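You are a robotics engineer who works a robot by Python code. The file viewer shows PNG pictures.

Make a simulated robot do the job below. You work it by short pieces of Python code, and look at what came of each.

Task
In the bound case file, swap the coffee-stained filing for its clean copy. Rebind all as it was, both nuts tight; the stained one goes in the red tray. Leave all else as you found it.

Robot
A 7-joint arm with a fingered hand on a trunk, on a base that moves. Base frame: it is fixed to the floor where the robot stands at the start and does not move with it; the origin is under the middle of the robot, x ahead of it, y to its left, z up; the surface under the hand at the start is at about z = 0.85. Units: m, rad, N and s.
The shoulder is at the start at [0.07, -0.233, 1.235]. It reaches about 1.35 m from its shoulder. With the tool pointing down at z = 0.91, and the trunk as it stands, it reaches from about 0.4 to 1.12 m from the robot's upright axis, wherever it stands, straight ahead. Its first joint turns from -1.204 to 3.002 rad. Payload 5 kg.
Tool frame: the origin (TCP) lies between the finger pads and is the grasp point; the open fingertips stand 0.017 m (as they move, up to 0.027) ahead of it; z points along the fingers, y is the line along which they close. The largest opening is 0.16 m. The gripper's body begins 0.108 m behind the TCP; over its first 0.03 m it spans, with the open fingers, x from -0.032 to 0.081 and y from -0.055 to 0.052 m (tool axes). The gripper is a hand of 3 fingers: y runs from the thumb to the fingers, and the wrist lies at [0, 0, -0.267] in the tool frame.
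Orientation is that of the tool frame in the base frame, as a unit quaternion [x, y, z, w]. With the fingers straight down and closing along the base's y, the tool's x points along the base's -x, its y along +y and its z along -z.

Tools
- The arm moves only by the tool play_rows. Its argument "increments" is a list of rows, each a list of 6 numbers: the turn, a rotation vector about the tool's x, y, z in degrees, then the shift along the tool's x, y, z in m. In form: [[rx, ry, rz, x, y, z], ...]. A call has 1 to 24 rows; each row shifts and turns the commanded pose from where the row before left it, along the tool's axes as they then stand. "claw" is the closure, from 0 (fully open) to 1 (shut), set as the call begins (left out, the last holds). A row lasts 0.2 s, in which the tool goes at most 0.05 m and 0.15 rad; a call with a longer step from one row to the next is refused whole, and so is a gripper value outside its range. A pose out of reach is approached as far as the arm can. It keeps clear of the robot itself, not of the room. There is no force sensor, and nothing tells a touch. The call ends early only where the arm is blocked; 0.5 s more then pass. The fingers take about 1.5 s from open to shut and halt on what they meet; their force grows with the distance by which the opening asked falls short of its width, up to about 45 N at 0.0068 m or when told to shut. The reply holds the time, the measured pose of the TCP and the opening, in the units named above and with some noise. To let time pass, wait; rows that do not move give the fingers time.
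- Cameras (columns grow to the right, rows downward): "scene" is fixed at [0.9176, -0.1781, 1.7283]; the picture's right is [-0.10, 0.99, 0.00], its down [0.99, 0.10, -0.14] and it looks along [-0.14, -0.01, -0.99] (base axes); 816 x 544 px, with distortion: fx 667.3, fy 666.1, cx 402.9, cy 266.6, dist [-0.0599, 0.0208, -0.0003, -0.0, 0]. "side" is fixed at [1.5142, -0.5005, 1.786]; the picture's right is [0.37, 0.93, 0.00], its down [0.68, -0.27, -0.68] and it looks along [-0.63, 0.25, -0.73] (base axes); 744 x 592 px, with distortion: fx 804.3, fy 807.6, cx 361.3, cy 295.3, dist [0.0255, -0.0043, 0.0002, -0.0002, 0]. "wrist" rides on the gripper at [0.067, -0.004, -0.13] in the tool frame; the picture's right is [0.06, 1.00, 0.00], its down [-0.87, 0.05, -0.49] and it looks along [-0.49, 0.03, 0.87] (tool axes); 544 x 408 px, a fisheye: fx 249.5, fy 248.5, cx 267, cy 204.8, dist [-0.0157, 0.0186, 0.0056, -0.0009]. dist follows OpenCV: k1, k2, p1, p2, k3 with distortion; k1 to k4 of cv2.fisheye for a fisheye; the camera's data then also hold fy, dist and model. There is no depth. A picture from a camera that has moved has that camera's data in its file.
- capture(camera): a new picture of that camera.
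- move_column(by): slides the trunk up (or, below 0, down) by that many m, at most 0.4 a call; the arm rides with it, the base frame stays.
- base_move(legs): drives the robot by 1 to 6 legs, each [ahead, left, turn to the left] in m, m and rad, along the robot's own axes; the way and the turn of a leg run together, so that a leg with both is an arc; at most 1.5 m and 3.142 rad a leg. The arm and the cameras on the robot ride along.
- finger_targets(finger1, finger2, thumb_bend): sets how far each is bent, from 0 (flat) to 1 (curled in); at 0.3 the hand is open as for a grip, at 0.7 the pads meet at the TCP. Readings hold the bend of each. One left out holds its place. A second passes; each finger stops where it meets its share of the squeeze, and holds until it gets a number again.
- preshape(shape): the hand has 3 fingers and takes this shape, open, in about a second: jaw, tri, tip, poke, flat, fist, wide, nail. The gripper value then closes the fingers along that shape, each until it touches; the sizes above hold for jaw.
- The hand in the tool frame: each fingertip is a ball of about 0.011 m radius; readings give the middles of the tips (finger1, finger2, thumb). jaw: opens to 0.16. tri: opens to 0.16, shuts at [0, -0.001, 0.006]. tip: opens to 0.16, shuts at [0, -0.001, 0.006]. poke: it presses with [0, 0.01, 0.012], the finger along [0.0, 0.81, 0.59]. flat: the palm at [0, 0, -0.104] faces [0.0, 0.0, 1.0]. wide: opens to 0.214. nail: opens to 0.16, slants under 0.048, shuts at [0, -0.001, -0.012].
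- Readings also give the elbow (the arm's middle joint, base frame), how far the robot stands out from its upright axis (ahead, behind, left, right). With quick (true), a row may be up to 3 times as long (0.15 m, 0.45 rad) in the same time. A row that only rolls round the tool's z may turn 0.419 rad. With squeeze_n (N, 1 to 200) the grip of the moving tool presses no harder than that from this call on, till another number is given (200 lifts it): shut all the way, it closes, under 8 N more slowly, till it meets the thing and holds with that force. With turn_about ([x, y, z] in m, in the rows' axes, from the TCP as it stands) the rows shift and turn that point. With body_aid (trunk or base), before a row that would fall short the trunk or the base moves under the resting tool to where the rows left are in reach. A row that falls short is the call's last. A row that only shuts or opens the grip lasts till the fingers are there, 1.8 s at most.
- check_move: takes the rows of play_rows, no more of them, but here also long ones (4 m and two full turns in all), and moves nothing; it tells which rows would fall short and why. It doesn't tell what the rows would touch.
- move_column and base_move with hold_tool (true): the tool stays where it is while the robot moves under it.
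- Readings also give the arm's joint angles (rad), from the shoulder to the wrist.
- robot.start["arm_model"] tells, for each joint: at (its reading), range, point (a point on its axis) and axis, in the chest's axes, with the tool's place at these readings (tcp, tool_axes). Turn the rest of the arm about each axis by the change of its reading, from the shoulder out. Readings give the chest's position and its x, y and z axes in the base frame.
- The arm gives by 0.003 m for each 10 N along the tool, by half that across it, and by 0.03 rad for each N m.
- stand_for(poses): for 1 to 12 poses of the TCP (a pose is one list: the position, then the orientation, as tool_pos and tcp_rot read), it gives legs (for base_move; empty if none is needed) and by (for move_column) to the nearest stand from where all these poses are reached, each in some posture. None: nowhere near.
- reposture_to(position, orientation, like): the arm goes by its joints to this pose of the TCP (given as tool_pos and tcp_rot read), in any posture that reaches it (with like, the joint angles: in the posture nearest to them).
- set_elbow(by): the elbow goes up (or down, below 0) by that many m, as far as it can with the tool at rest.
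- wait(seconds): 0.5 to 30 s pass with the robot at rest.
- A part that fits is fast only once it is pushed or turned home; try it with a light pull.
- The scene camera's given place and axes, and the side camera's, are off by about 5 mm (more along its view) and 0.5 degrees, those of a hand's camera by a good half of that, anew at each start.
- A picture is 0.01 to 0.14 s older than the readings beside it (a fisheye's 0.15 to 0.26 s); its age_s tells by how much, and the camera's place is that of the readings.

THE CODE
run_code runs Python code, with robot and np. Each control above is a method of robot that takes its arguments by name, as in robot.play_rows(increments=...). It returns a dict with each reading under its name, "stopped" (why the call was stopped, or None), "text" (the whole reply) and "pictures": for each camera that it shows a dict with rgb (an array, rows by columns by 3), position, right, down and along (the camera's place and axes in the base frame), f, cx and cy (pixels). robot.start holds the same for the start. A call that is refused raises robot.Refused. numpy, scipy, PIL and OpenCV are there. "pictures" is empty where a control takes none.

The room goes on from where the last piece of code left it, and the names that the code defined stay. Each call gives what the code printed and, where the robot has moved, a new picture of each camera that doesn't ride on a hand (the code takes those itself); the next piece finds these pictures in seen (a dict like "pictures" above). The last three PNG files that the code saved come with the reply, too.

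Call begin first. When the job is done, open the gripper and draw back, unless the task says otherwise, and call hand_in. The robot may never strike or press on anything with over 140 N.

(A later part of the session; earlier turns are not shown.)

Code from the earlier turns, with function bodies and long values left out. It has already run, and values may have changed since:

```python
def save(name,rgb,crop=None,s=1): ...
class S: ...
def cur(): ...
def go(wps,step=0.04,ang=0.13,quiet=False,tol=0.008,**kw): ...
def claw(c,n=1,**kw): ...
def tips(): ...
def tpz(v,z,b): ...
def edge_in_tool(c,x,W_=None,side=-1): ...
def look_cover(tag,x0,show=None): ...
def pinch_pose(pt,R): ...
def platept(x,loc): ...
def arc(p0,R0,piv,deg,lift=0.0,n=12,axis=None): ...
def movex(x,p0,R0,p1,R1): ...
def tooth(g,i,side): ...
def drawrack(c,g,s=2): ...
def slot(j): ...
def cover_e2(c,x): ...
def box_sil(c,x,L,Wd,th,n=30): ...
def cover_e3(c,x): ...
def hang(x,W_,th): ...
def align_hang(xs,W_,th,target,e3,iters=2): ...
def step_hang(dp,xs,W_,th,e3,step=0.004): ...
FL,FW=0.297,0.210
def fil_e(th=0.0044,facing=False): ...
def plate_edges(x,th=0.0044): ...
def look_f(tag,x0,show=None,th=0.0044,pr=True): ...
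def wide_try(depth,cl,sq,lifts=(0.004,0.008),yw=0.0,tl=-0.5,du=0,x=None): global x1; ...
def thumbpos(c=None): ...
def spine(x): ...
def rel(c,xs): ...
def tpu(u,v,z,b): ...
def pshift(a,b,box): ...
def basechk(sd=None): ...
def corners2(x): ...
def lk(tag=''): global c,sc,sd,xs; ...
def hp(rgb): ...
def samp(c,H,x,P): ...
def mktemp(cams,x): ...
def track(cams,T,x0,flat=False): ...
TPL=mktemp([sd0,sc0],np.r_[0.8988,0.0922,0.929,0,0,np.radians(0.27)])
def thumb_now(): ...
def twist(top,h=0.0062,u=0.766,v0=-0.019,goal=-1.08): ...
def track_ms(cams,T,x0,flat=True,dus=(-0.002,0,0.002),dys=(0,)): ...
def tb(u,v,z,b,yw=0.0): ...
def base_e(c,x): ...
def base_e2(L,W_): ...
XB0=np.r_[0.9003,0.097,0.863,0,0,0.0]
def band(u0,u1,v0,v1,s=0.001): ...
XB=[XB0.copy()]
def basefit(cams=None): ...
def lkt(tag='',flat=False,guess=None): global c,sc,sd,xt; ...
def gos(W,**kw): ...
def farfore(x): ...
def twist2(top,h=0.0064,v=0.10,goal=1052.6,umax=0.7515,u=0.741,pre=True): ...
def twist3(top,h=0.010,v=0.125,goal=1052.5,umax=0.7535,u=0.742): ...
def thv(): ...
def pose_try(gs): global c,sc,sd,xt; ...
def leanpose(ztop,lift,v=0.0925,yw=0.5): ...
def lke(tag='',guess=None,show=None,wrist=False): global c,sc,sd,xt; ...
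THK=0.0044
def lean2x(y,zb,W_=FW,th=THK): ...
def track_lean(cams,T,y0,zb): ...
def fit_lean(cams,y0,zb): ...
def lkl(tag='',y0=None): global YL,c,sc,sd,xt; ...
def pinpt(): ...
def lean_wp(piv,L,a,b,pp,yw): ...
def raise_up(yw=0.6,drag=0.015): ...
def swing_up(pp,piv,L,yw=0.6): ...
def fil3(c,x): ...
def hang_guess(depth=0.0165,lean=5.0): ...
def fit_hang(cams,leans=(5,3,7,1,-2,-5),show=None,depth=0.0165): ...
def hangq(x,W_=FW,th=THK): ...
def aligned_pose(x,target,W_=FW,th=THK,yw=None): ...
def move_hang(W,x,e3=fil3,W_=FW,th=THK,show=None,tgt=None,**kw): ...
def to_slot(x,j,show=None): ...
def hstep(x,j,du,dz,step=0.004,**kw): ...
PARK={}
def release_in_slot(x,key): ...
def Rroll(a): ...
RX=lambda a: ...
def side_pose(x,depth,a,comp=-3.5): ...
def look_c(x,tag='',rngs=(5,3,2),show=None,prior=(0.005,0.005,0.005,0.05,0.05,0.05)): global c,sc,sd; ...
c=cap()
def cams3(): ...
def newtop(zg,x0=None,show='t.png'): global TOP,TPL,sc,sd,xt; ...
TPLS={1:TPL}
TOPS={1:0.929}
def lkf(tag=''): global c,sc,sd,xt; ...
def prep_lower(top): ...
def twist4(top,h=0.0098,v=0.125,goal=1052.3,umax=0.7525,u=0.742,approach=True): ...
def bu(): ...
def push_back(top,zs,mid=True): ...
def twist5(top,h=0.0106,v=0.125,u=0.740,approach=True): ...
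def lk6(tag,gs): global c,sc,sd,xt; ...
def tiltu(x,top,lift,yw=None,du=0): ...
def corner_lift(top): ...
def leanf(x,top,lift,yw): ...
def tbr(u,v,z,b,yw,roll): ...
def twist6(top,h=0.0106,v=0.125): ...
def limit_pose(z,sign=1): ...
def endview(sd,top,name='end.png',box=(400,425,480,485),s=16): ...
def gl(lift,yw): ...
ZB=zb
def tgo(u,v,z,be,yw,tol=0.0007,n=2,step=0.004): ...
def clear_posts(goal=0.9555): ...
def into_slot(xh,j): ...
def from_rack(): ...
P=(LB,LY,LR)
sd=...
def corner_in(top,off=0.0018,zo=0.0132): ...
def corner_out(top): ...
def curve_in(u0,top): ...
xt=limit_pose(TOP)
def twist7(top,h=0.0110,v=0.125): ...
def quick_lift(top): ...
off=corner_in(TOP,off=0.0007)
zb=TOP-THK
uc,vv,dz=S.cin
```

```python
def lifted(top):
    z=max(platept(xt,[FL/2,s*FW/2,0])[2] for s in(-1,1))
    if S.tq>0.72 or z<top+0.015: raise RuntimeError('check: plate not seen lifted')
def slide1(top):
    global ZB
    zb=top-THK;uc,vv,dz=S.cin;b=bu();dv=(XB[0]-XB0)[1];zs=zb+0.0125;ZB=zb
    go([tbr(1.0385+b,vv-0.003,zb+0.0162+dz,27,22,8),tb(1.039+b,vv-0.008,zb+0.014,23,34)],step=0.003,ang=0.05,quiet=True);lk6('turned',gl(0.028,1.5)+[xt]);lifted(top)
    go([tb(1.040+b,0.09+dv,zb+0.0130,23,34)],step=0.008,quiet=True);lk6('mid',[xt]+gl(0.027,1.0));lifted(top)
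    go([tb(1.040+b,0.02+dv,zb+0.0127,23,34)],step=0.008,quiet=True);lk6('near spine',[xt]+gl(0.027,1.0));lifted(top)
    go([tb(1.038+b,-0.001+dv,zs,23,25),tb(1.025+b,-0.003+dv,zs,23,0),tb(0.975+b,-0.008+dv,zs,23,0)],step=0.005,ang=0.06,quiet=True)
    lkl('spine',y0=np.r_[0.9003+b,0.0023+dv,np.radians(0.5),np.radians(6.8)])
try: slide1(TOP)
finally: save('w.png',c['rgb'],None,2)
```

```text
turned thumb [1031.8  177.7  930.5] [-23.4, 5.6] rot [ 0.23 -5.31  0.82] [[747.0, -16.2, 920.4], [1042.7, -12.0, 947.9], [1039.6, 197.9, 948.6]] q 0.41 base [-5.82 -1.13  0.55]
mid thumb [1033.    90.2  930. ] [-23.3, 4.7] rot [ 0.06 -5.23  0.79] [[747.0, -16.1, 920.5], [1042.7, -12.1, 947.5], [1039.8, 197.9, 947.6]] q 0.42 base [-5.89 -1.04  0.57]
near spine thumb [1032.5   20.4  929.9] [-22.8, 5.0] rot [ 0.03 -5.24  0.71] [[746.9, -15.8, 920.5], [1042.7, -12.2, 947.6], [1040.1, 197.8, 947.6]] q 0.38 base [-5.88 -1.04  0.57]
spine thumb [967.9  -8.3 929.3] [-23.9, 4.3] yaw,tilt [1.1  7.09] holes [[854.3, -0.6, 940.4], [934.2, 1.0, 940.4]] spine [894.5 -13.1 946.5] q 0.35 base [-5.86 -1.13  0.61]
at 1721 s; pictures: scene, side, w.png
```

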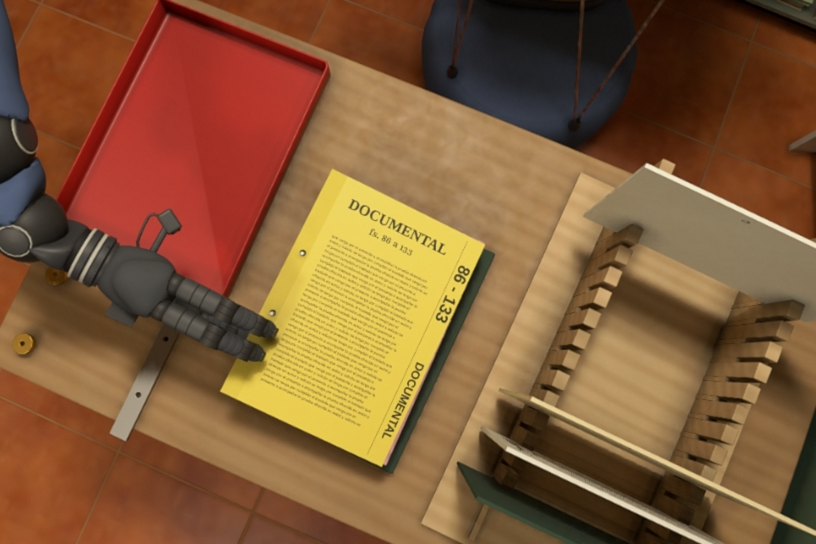

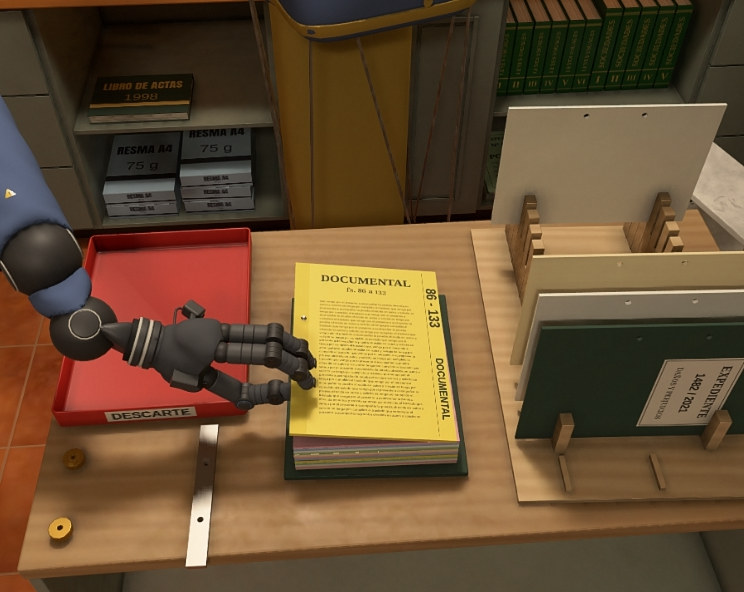

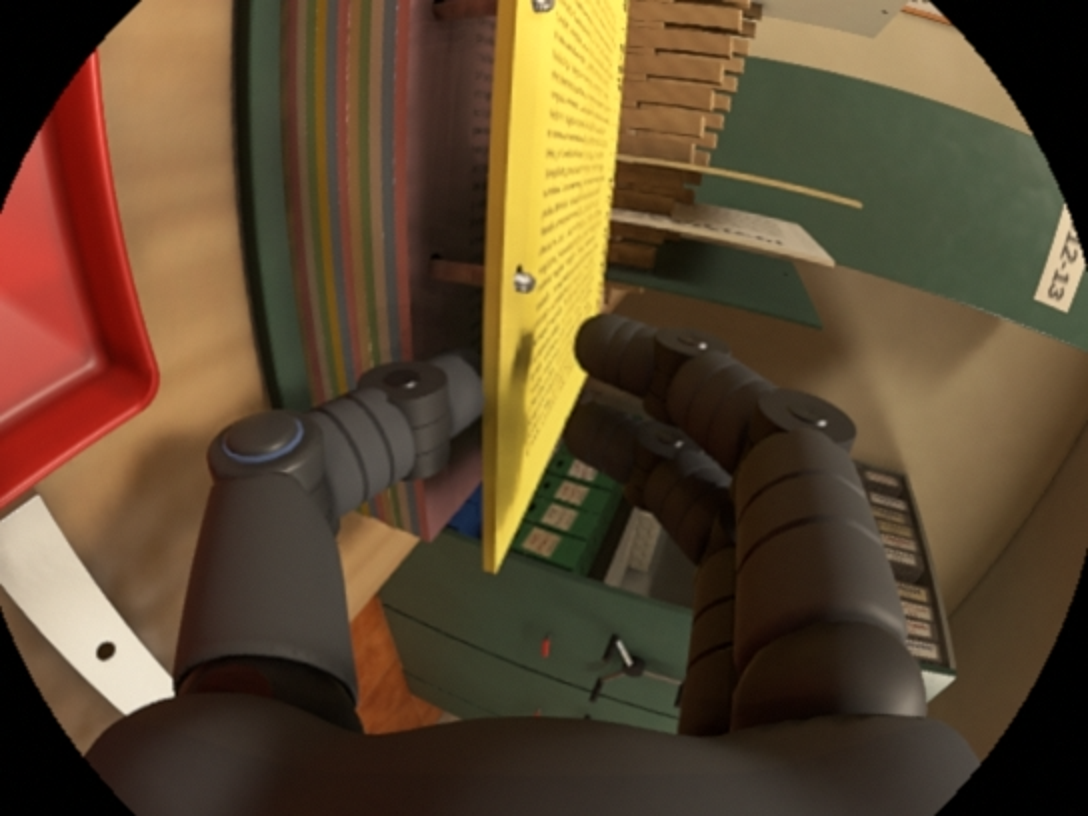

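```python
def leaning():
    if YL[3]<np.radians(4.5): raise RuntimeError('check: plate not leaning')
def slide2(top):
    zb=top-THK;b=bu();dv=(XB[0]-XB0)[1];zs=zb+0.0125
    tgo(0.962+b,-0.0130+dv,zs,23,0);lkl('before post');leaning()
    go([tb(0.955+b,-0.0141+dv,zs,23,0)],step=0.003,quiet=True);lkl('at post');leaning()
    go([tb(0.94+b,-0.0138+dv,zs,23,0),tb(0.922+b,-0.0130+dv,zs,25,0)],step=0.004,quiet=True);lkl('past post');leaning()
    go([tb(0.9010+b,-0.011+dv,zs,29,0.6),tb(0.9010+b,0.0017+dv,zs,29,0.6)],step=0.004,quiet=True);lkl('deep');leaning()
    claw(1,4,squeeze_n=35);print(tips(),S.last['finger_gap']);lkl('pinched',YL+np.r_[0,0,0,0.02])
try: slide2(TOP)
finally: save('w.png',c['rgb'],None,2)
```

```text
before post thumb [955.2 -14.  929.3] [-23.8, 4.2] yaw,tilt [1.1 6.9] holes [[854.3, -0.6, 939.7], [934.2, 1.0, 939.7]] spine [894.5 -13.2 945.8] q 0.34 base [-5.86 -1.14  0.6 ]
at post thumb [948.6 -16.2 929.5] [-23.8, 4.2] yaw,tilt [1.19 6.75] holes [[854.3, -0.5, 939.2], [934.2, 1.2, 939.2]] spine [894.5 -13.  945.2] q 0.35 base [-5.86 -1.14  0.61]
past post thumb [915.7 -13.5 927.5] [-23.8, 4.2] yaw,tilt [1.48 6.59] holes [[854.3, 0.0, 938.7], [934.2, 2.1, 938.7]] spine [894.6 -12.4 944.7] q 0.33 base [-5.87 -1.15  0.6 ]
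deep thumb [893.5   0.3 928. ] [-23.8, 4.2] yaw,tilt [1.36 7.06] holes [[854.2, 0.1, 940.3], [934.2, 2.0, 940.3]] spine [894.5 -12.3 946.4] q 0.35 base [-5.85 -1.15  0.6 ]
[[15.1, 4.1, 2.2], [-14.7, 4.2, 4.1], [-0.7, -18.4, 2.7]] 0.0097
pinched thumb [893.5   0.6 929.2] [-18.4, 2.7] yaw,tilt [1.42 8.03] holes [[854.3, -0.7, 943.6], [934.3, 1.3, 943.6]] spine [894.6 -13.  949.9] q 0.35 base [-5.86 -1.15  0.61]
at 1735 s; pictures: scene, side, w.png
```

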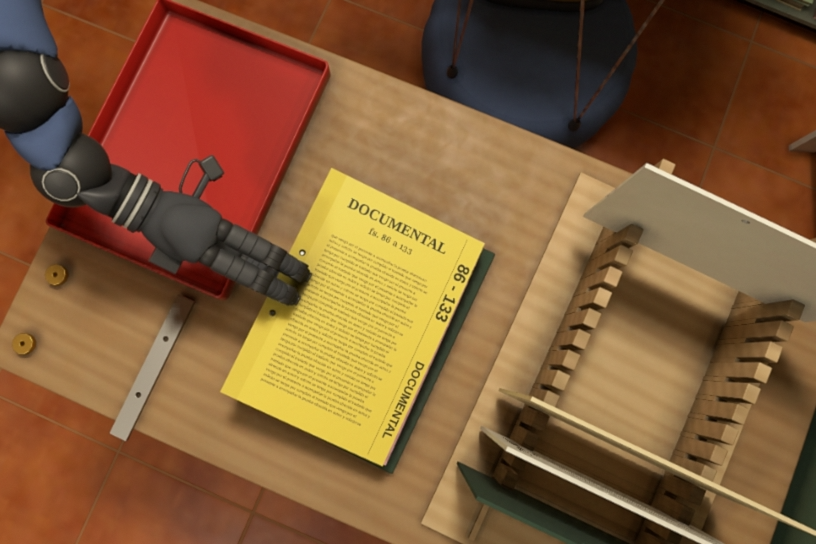

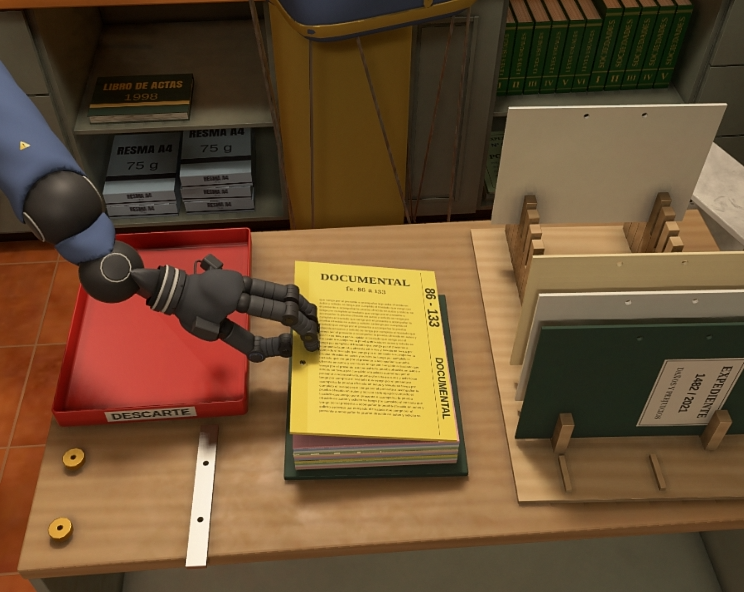

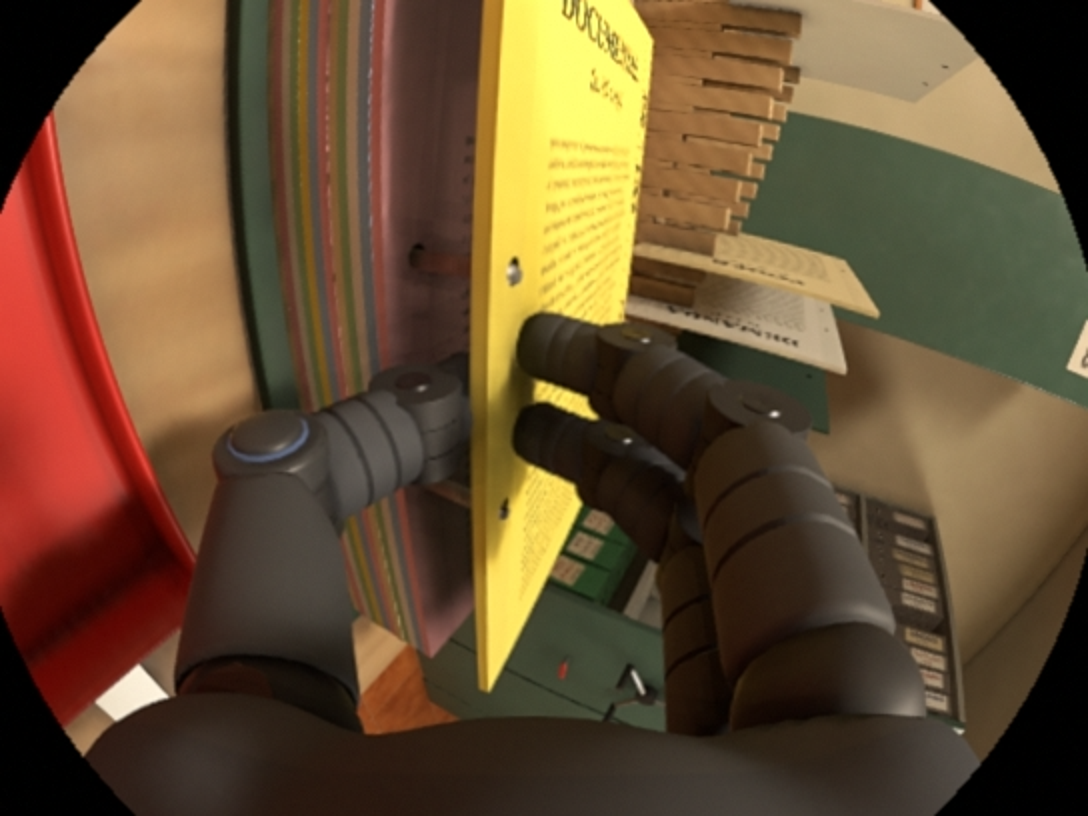

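```python
def clear_posts(goal=0.9555):
    for i in range(2):
        h=platept(xt,[0,-0.091,-THK]);d=goal-h[2];pv=0.0023+(XB[0]-XB0)[1]
        if d<0.0025: break
        dv_=np.clip(pv-0.0005-h[1],-0.001,0.001)
        go([(cur()+np.array([0,dv_,d]),None)],step=0.003,quiet=True);lkl('clear',YL+np.r_[0,0,0,d/0.196])
    if platept(xt,[0,-0.091,-THK])[2]<0.9525: raise RuntimeError('not clear')
clear_posts()
PP,PIV,LL=raise_up()
swing_up(PP,PIV,LL)
cs=cams3();xh=fit_hang(cs,show='h.png')
```

```text
clear thumb [893.1   3.  939.5] [-16.9, 3.9] yaw,tilt [ 1.27 11.3 ] holes [[853.9, -0.5, 954.6], [933.9, 1.3, 954.6]] spine [894.2 -12.5 961.6] q 0.37 base [-5.86 -1.16  0.6 ]
L 0.18886895754530023 a 11.296071584146754 11.396868825079551
square thumb [893.8   9.  996.7] [-15.4, 2.2] yaw,tilt [ 0.97 30.41] holes [[854.5, 7.2, 1015.4], [934.5, 8.6, 1015.4]] spine [ 894.7   -1.9 1026.3] q 0.42 base [-5.84 -1.15  0.6 ]
[[14.9, 3.4, 4.2], [-15.7, 3.8, 3.9], [-1.1, -15.4, 2.2]] [ -0.6  -3.  -19. ]
[[14.1, 2.3, 4.3], [-15.1, 2.8, 4.4], [1.0, -16.1, 2.2]] 0.0068
lean start 5 sd [0.05 0.06 0.08] [0.03 0.03 0.04] inl 172/193
bottom [915.4 109.  997.6] yaw -0.26 roll -0.71 lean -3.13
at 1747 s; pictures: scene, side, h.png
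```

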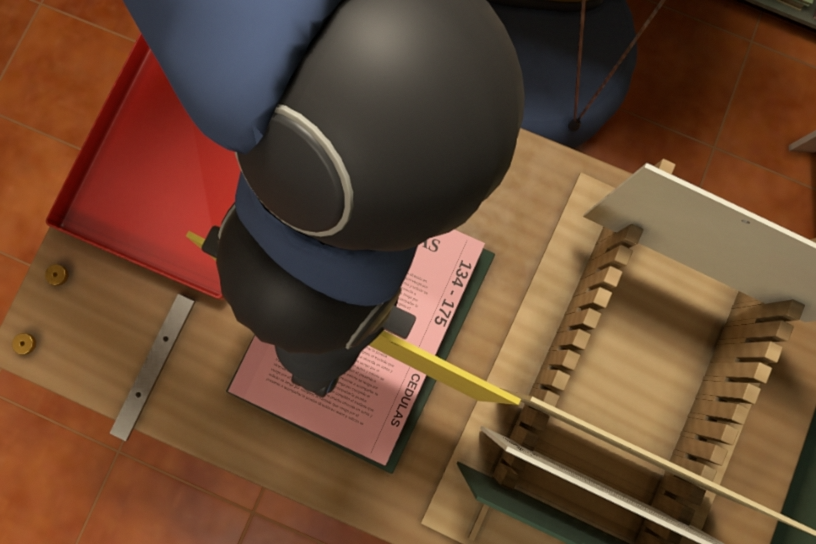

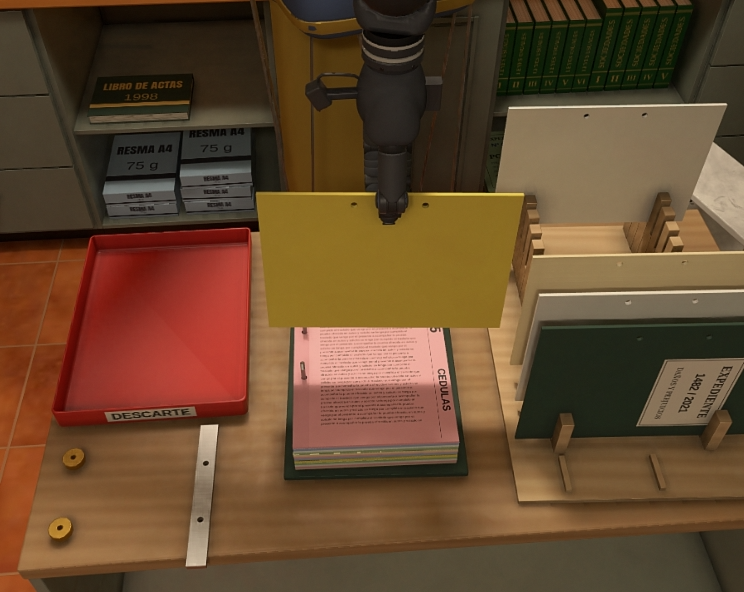

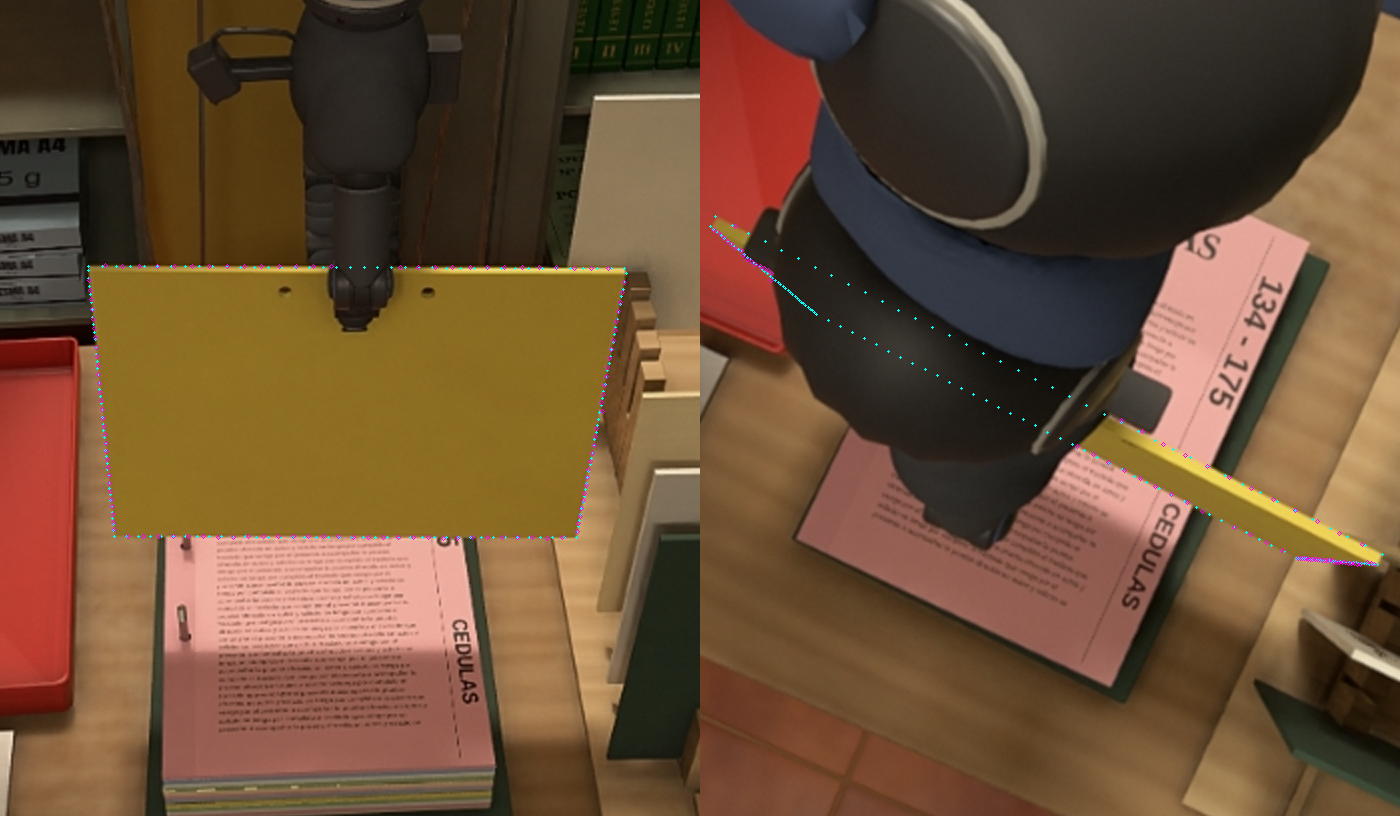

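```python
xh=to_slot(xh,6)
xh=into_slot(xh,6)
xh=move_hang([(cur()+[0.001,0,-0.03],None)],xh,tgt=slot(6),step=0.006,show='h.png')
```

```text
bottom [ 841.5  435.9 1035.2] yaw 1.11 roll -0.16 lean 0.68
     sd [0.07 0.1  0.17] [0.06 0.04 0.06] inl 101/111 vs carried [-2.6 -0.7 -0.7] vs slot [ 0.4 -0.7 74.3] gap 0.0072
bottom [840.4 437.1 980.2] yaw 1.0 roll 0.03 lean 1.45
     sd [0.08 0.1  0.18] [0.05 0.04 0.06] inl 115/149 vs carried [-3.8  0.5  3.3] vs slot [-0.8  0.5 19.3] gap 0.0067
bottom [842.9 436.9 957. ] yaw 1.11 roll 0.11 lean 1.84
     sd [0.08 0.09 0.16] [0.05 0.04 0.06] inl 118/121 vs carried [-1.3 -0.2 -6.9] vs slot [ 1.7  0.3 -3.9] gap 0.0068
bottom [839.9 435.5 961.7] yaw 1.06 roll -0.29 lean 1.68
     sd [0.07 0.1  0.17] [0.05 0.04 0.07] inl 105/124 vs carried [ 0.3 -1.4 -2.2] vs slot [-1.2 -1.1  0.8] gap 0.0067
bottom [840.1 435.9 955. ] yaw 1.08 roll -0.29 lean 1.76
     sd [0.07 0.1  0.17] [0.05 0.04 0.06] inl 114/119 vs carried [0.2 0.5 1.3] vs slot [-1.  -0.7 -5.9] gap 0.0067
bottom [839.9 435.2 924.4] yaw 0.97 roll -0.31 lean 1.86
     sd [0.08 0.1  0.14] [0.04 0.04 0.06] inl 142/150 vs carried [-1.2 -0.7 -0.6] vs slot [ -1.3  -1.4 -36.5] gap 0.0069
at 1762 s; pictures: scene, side, h.png
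```

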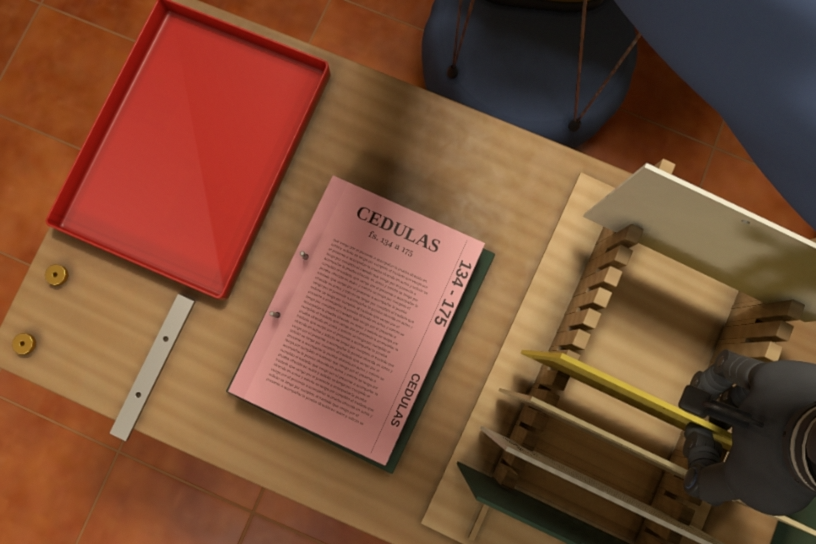

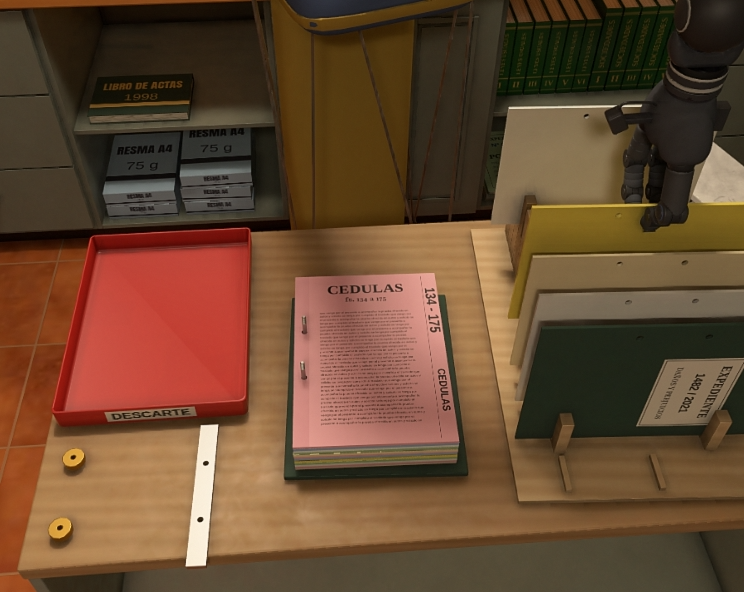

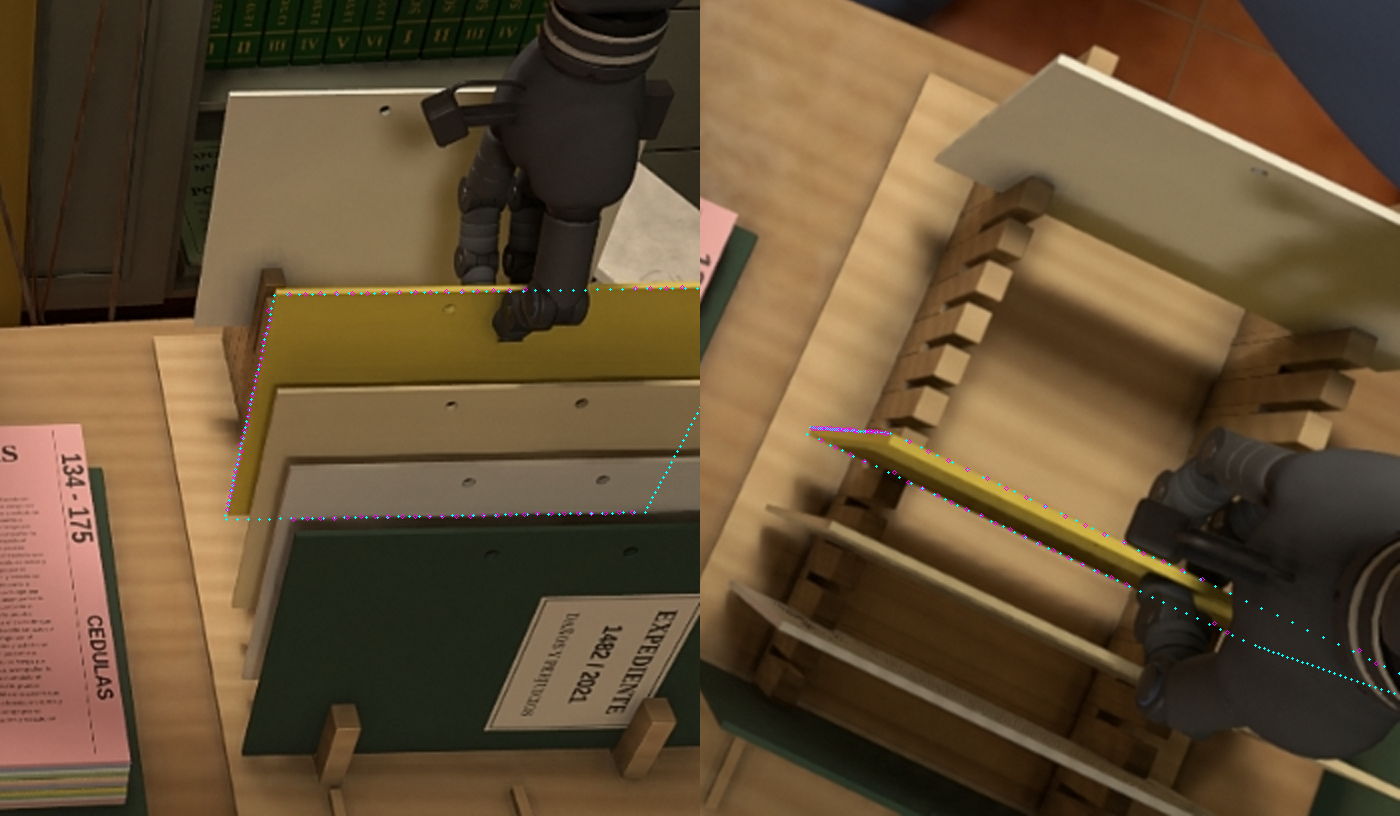

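```python
print(cur(),slot(6),PARK[2]['p'],slot(4),PARK[1]['p'],slot(2))
def seat(xh,j,key,hang_len):
    zt=slot(j)[2]-0.0590+hang_len;d=zt-cur()[2];print('down',round(d,4))
    assert -0.032<d<-0.012
    pa,Ra=cur(),S.R.copy();go([(cur()+[0,0,d],None)],step=0.005,quiet=True)
    return release_in_slot(movex(xh,pa,Ra,cur(),S.R),key)
x3=seat(xh,6,3,0.1926)
newtop(0.9162,x0=limit_pose(0.9162));TPLS[4]=TPL;TOPS[4]=TOP;print(TOPS,farfore(xt),farfore(limit_pose(0.92)))
endview(sd,TOP,box=(395,425,475,485))
```

```text
[0.8412 0.4351 1.1231] [0.8411 0.4366 0.9609] [0.8887 0.4362 1.0823] [0.8931 0.4374 0.949 ] [0.94   0.4396 1.0712] [0.945  0.4382 0.9372]
down -0.0286
[[14.6, 19.4, 6.0], [-15.0, 18.2, 5.2], [-0.1, -21.7, 5.2]]
bottom [838.5 436.5 884.1] yaw 0.78 roll 0.6 lean 1.27
bottom [838.1 436.5 878.9] yaw 0.8 roll 0.45 lean 1.23
sd [0.15 0.12 1.57] [0.08 0.06 0.08] inl 79/104
top pos [891.5  91.6 915.7] rot [-0.03  0.04  1.92] sd [0.06 0.04 0.13] [0.05 0.05 0.02] inl 216/216
base [-5.88 -1.19  0.61]
{1: 0.929, 2: np.float64(0.9246926430739111), 3: np.float64(0.9205826601886401), 4: np.float64(0.9157177864387614)} 1036.8534294002422 1035.4466966892276
at 1769 s; pictures: scene, side, rel.png, t.png, end.png
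```

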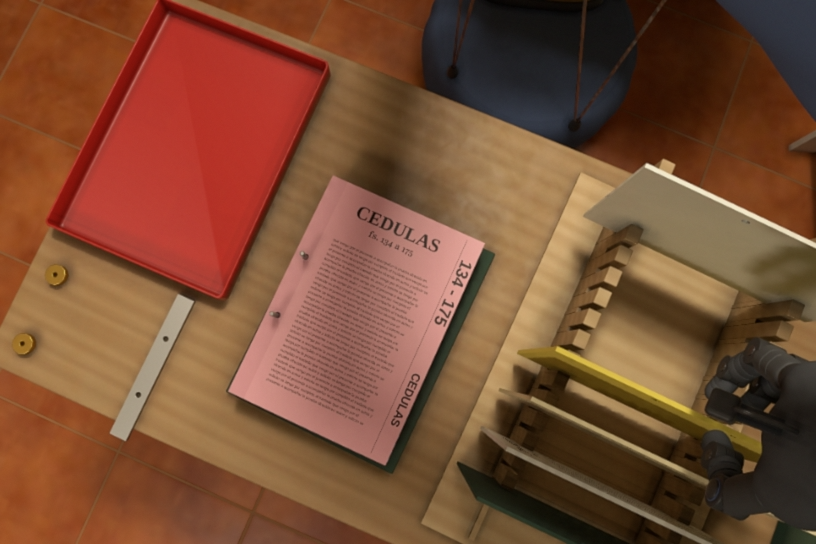

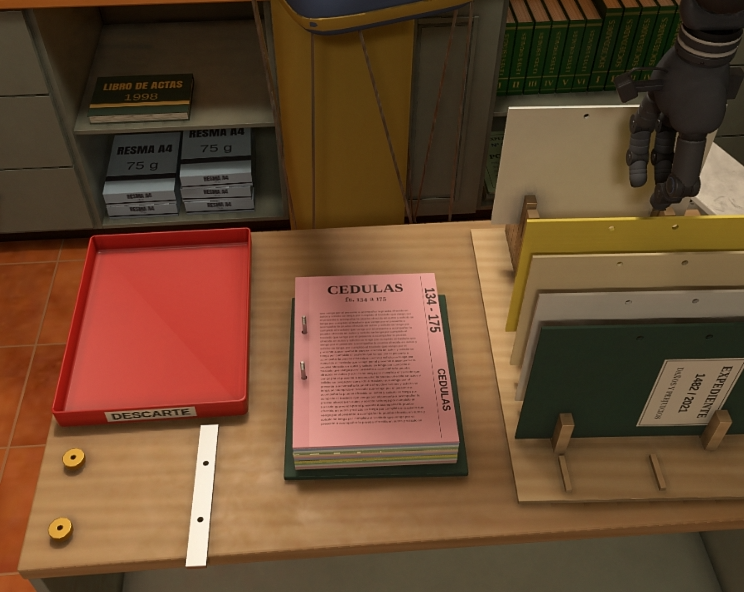

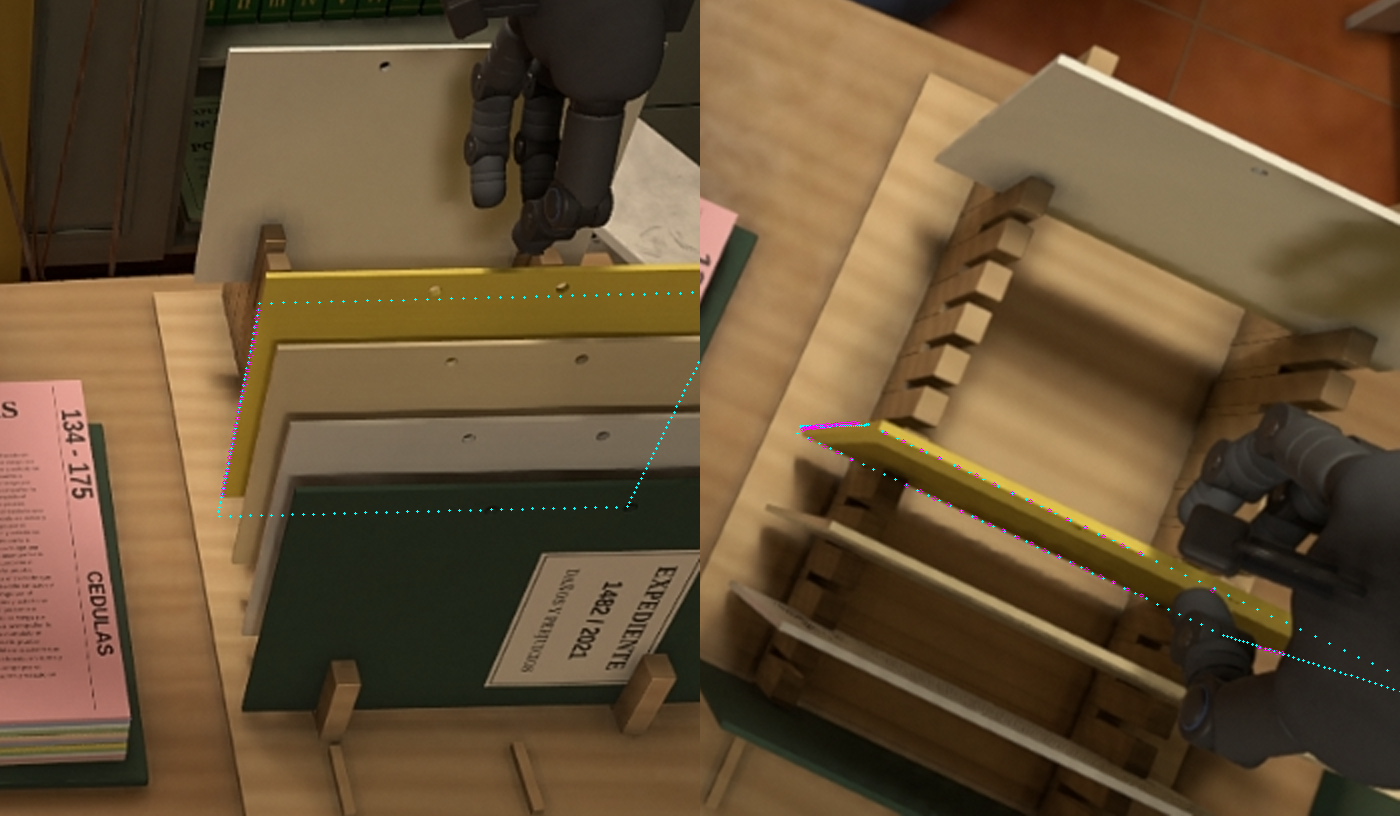

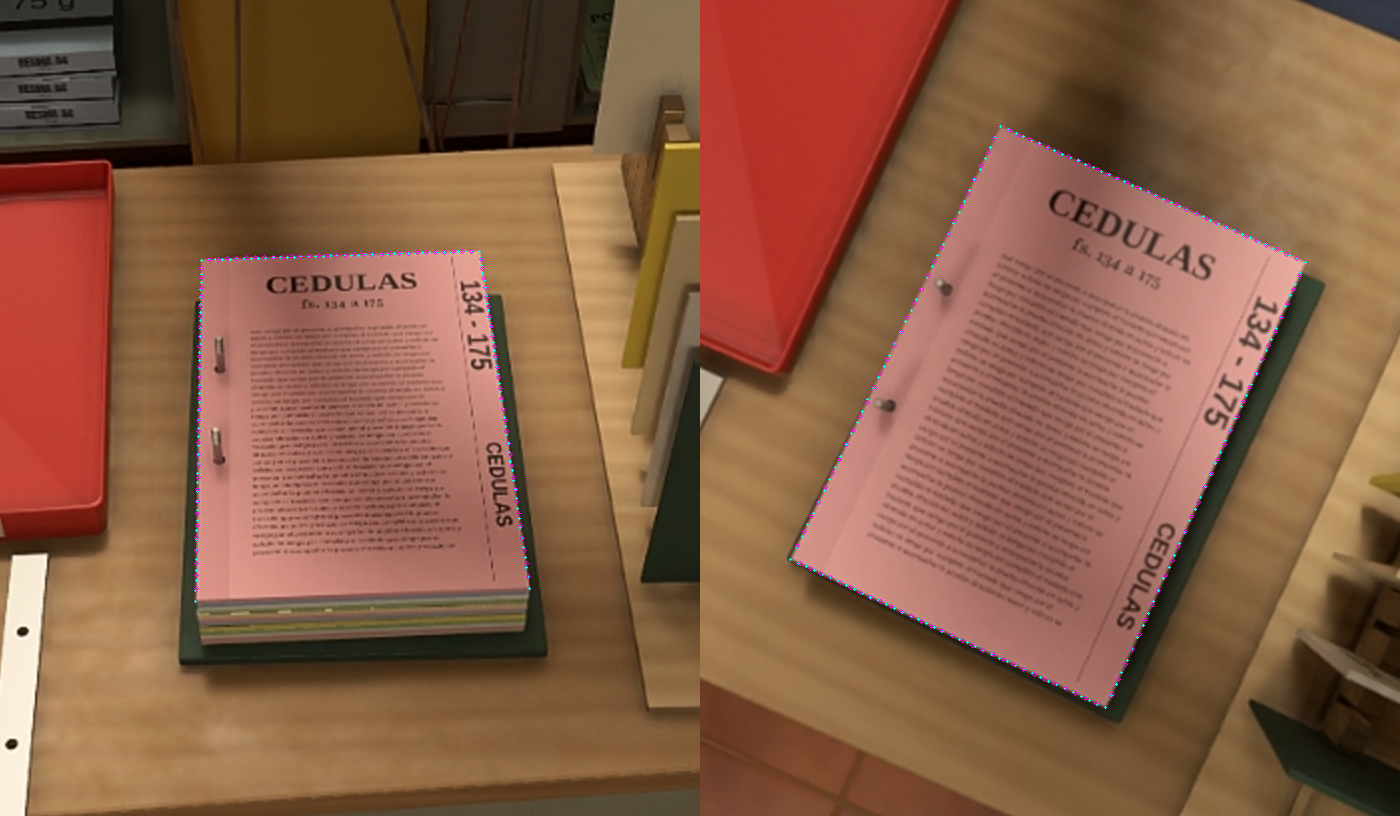

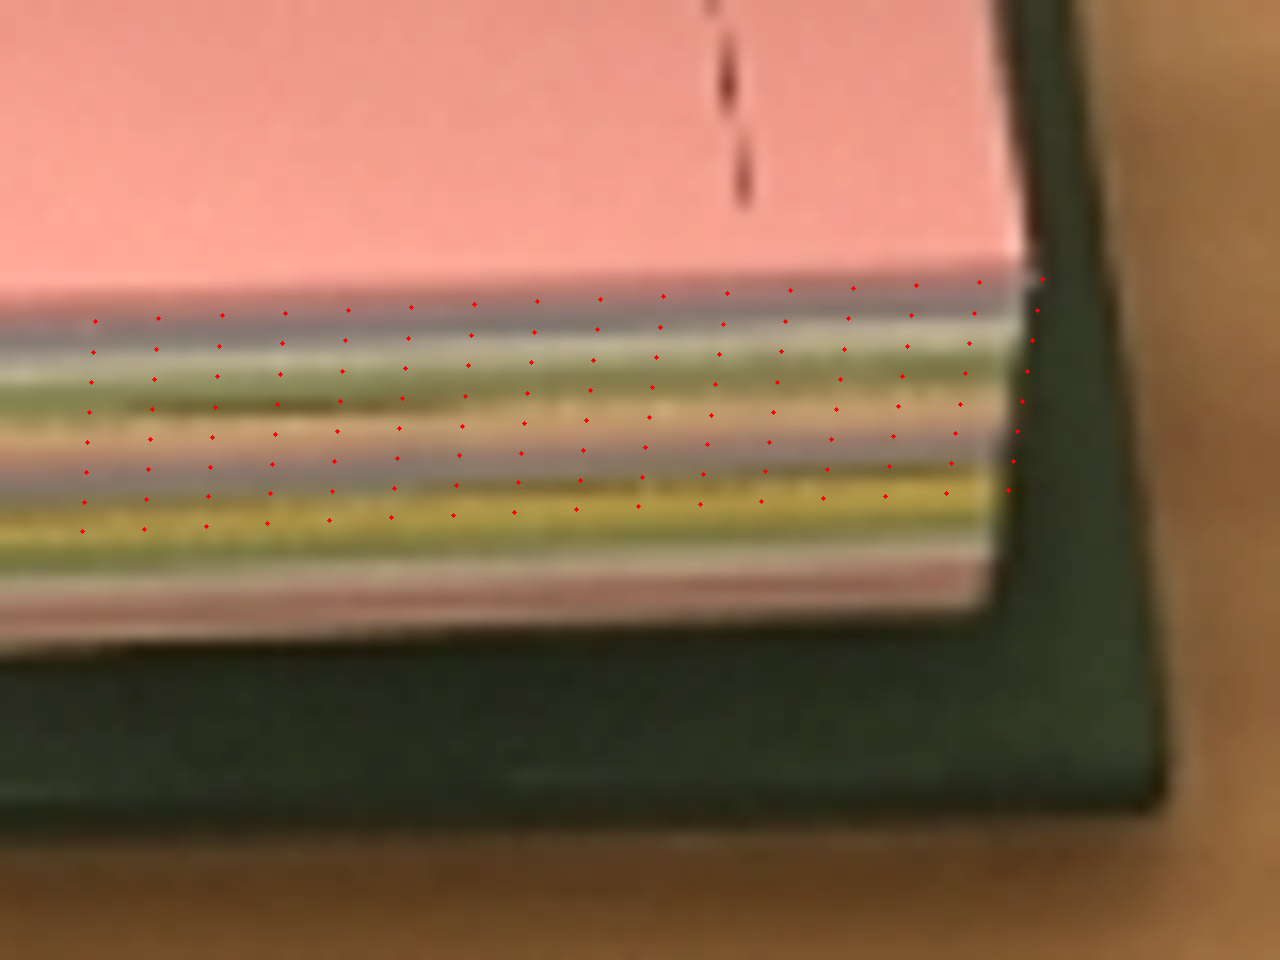

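```python
THKS={1:0.0044,2:0.0041,3:0.0048,4:0.0042,5:0.0047,6:0.0043};THK=THKS[4]
from_rack()
twist7(TOP,h=0.0112)
```

```text
[[15.0, 22.3, 5.6], [-14.5, 20.7, 6.3], [0.2, -22.7, 4.9]]
goal 1046.1
z vision 0.0112 reading 0.0107
0.7416 thumb [741.1 125.7 928. ] [-22.7, 4.9] u 895.8 yaw 0.39 far 1043.7 q 0.41 base [-5.87 -1.21  0.61]
0.7431 thumb [743.  124.1 926.9] [-22.7, 4.9] u 897.4 yaw -0.59 far 1046.8 q 0.41 base [-5.85 -1.13  0.55]
done thumb [723.8 124.  925.4] [-24.1, 5.0] u 897.3 yaw -0.58 far 1046.7 q 0.39 base [-5.85 -1.12  0.55]
at 1787 s; pictures: scene, side, end.png
```

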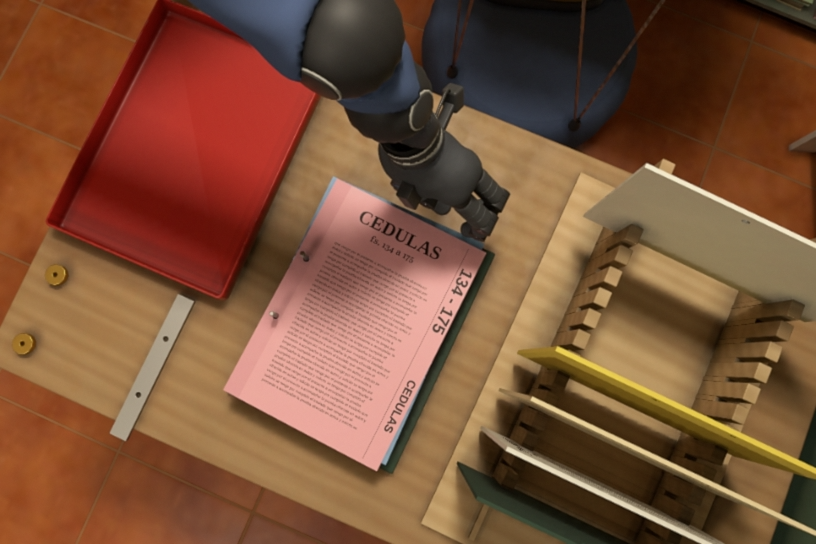

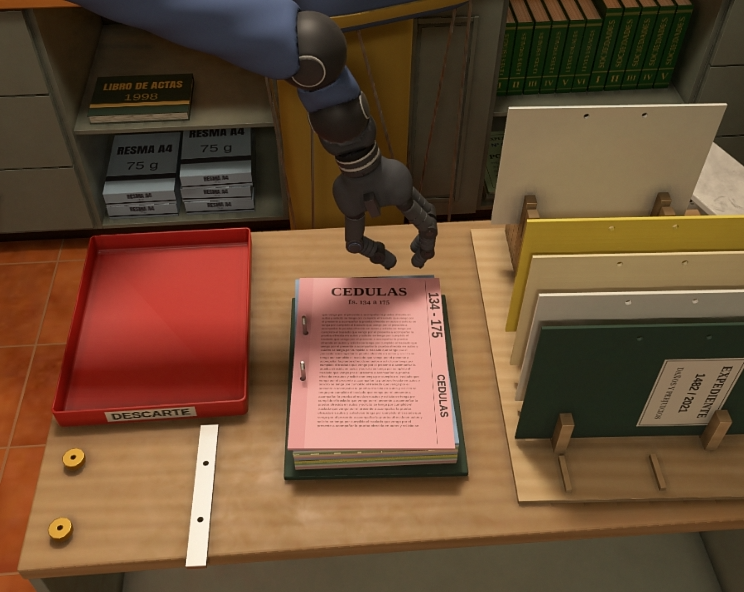

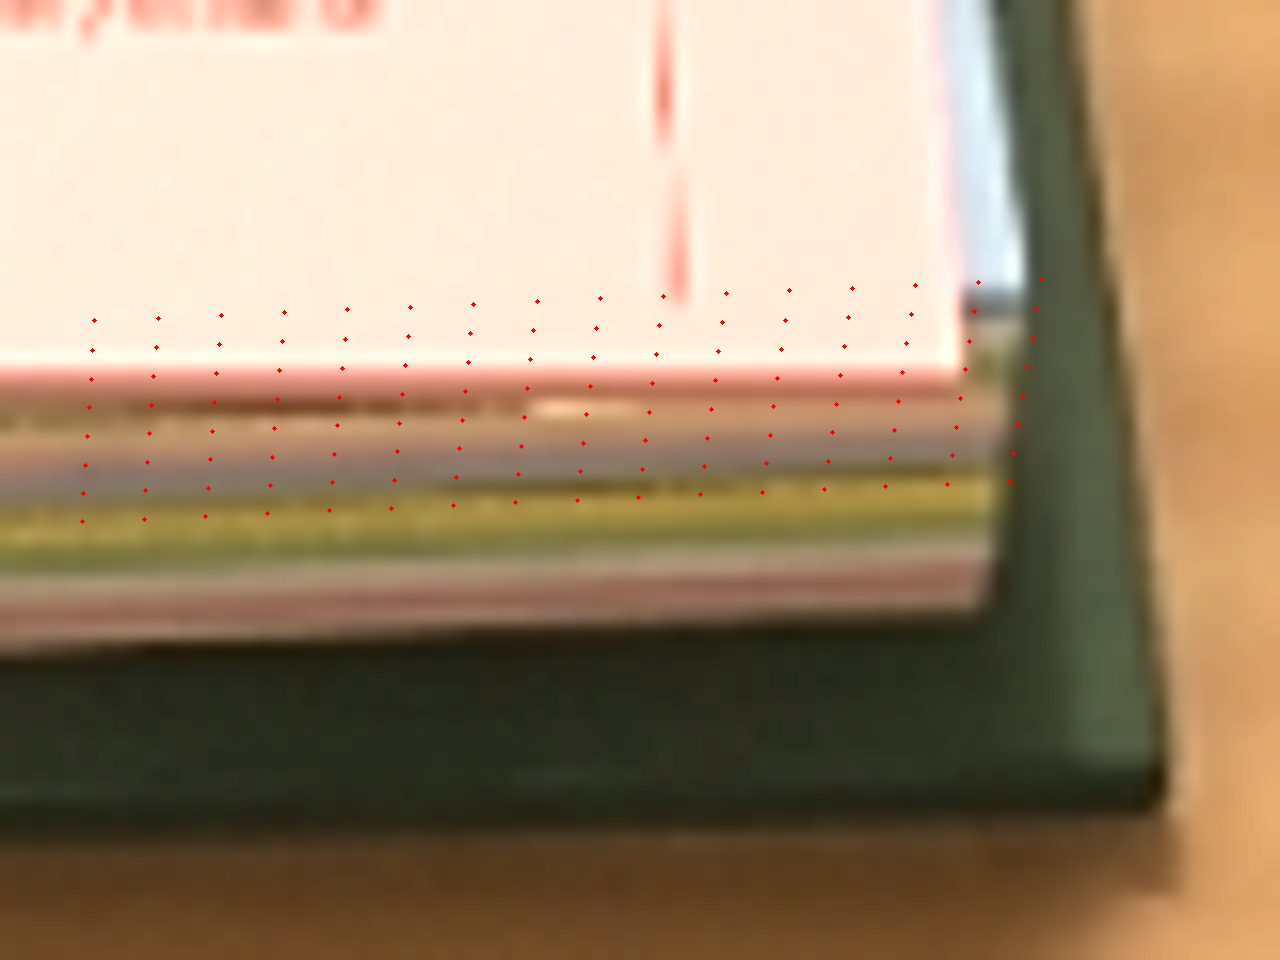

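```python
def quick_lift(top):
    zb=top-THK;uc,vv,dz=S.cin
    go([tbr(uc+du_,vv,zb+z_+dz,*P) for du_,z_ in ((0,0.002),(-0.0012,0.0055),(-0.0031,0.0085),(-0.0057,0.0115))],step=0.004,quiet=True)
    lk6('in',gl(0.023,0.5)+gl(0.019,2.0)[:2]+[limit_pose(top)])
    if S.tq>0.72 or platept(xt,[FL/2,FW/2,0])[2]<top+0.014: raise RuntimeError('slipped off?')
    go([tbr(uc-0.0088,vv,zb+0.0145+dz,*P),tbr(uc-0.0125,vv,zb+0.0165+dz,*P)],step=0.003,quiet=True);lk6('in',[xt]+gl(0.030,2.0)+[limit_pose(top)])
x00=xt.copy();off=corner_in(TOP,off=0.0005);print(off,S.cin)
zb=TOP-THK;uc,vv,dz=S.cin
try:
    if off<2.3: quick_lift(TOP)
    else: lkf('not lifted')
finally: save('w.png',c['rgb'],None,2);save('sd.png',sd['rgb'],(270,340,510,500),6)
```

```text
offset vision 12.1 reading 12.2 z -12.9 -14.4
offset vision 8.4 reading 8.7 z -12.4 -13.5
offset vision 4.1 reading 4.2 z -11.7 -13.1
offset vision 2.5 reading 1.5 z -12.3 -14.3
1.987655912805364 (np.float64(1.0469605451860284), np.float64(0.1838796985705009), np.float64(-0.00039240887590719087))
in thumb [1043.9  183.8  922.2] [-24.6, 5.0] rot [ 1.36 -3.27  0.87] [[746.4, -16.3, 915.7], [1042.9, -12.0, 932.7], [1039.6, 198.0, 937.6]] q 0.47 base [-5.92 -1.19  0.57]
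in thumb [1040.6  183.1  927.4] [-24.3, 3.9] rot [ 2.35 -3.94  1.42] [[744.7, -18.0, 915.3], [1041.0, -11.1, 935.8], [1035.5, 198.7, 944.3]] q 0.48 base [-8.76 -1.64  0.98]
at 1804 s; pictures: scene, side, w.png, sd.png
```

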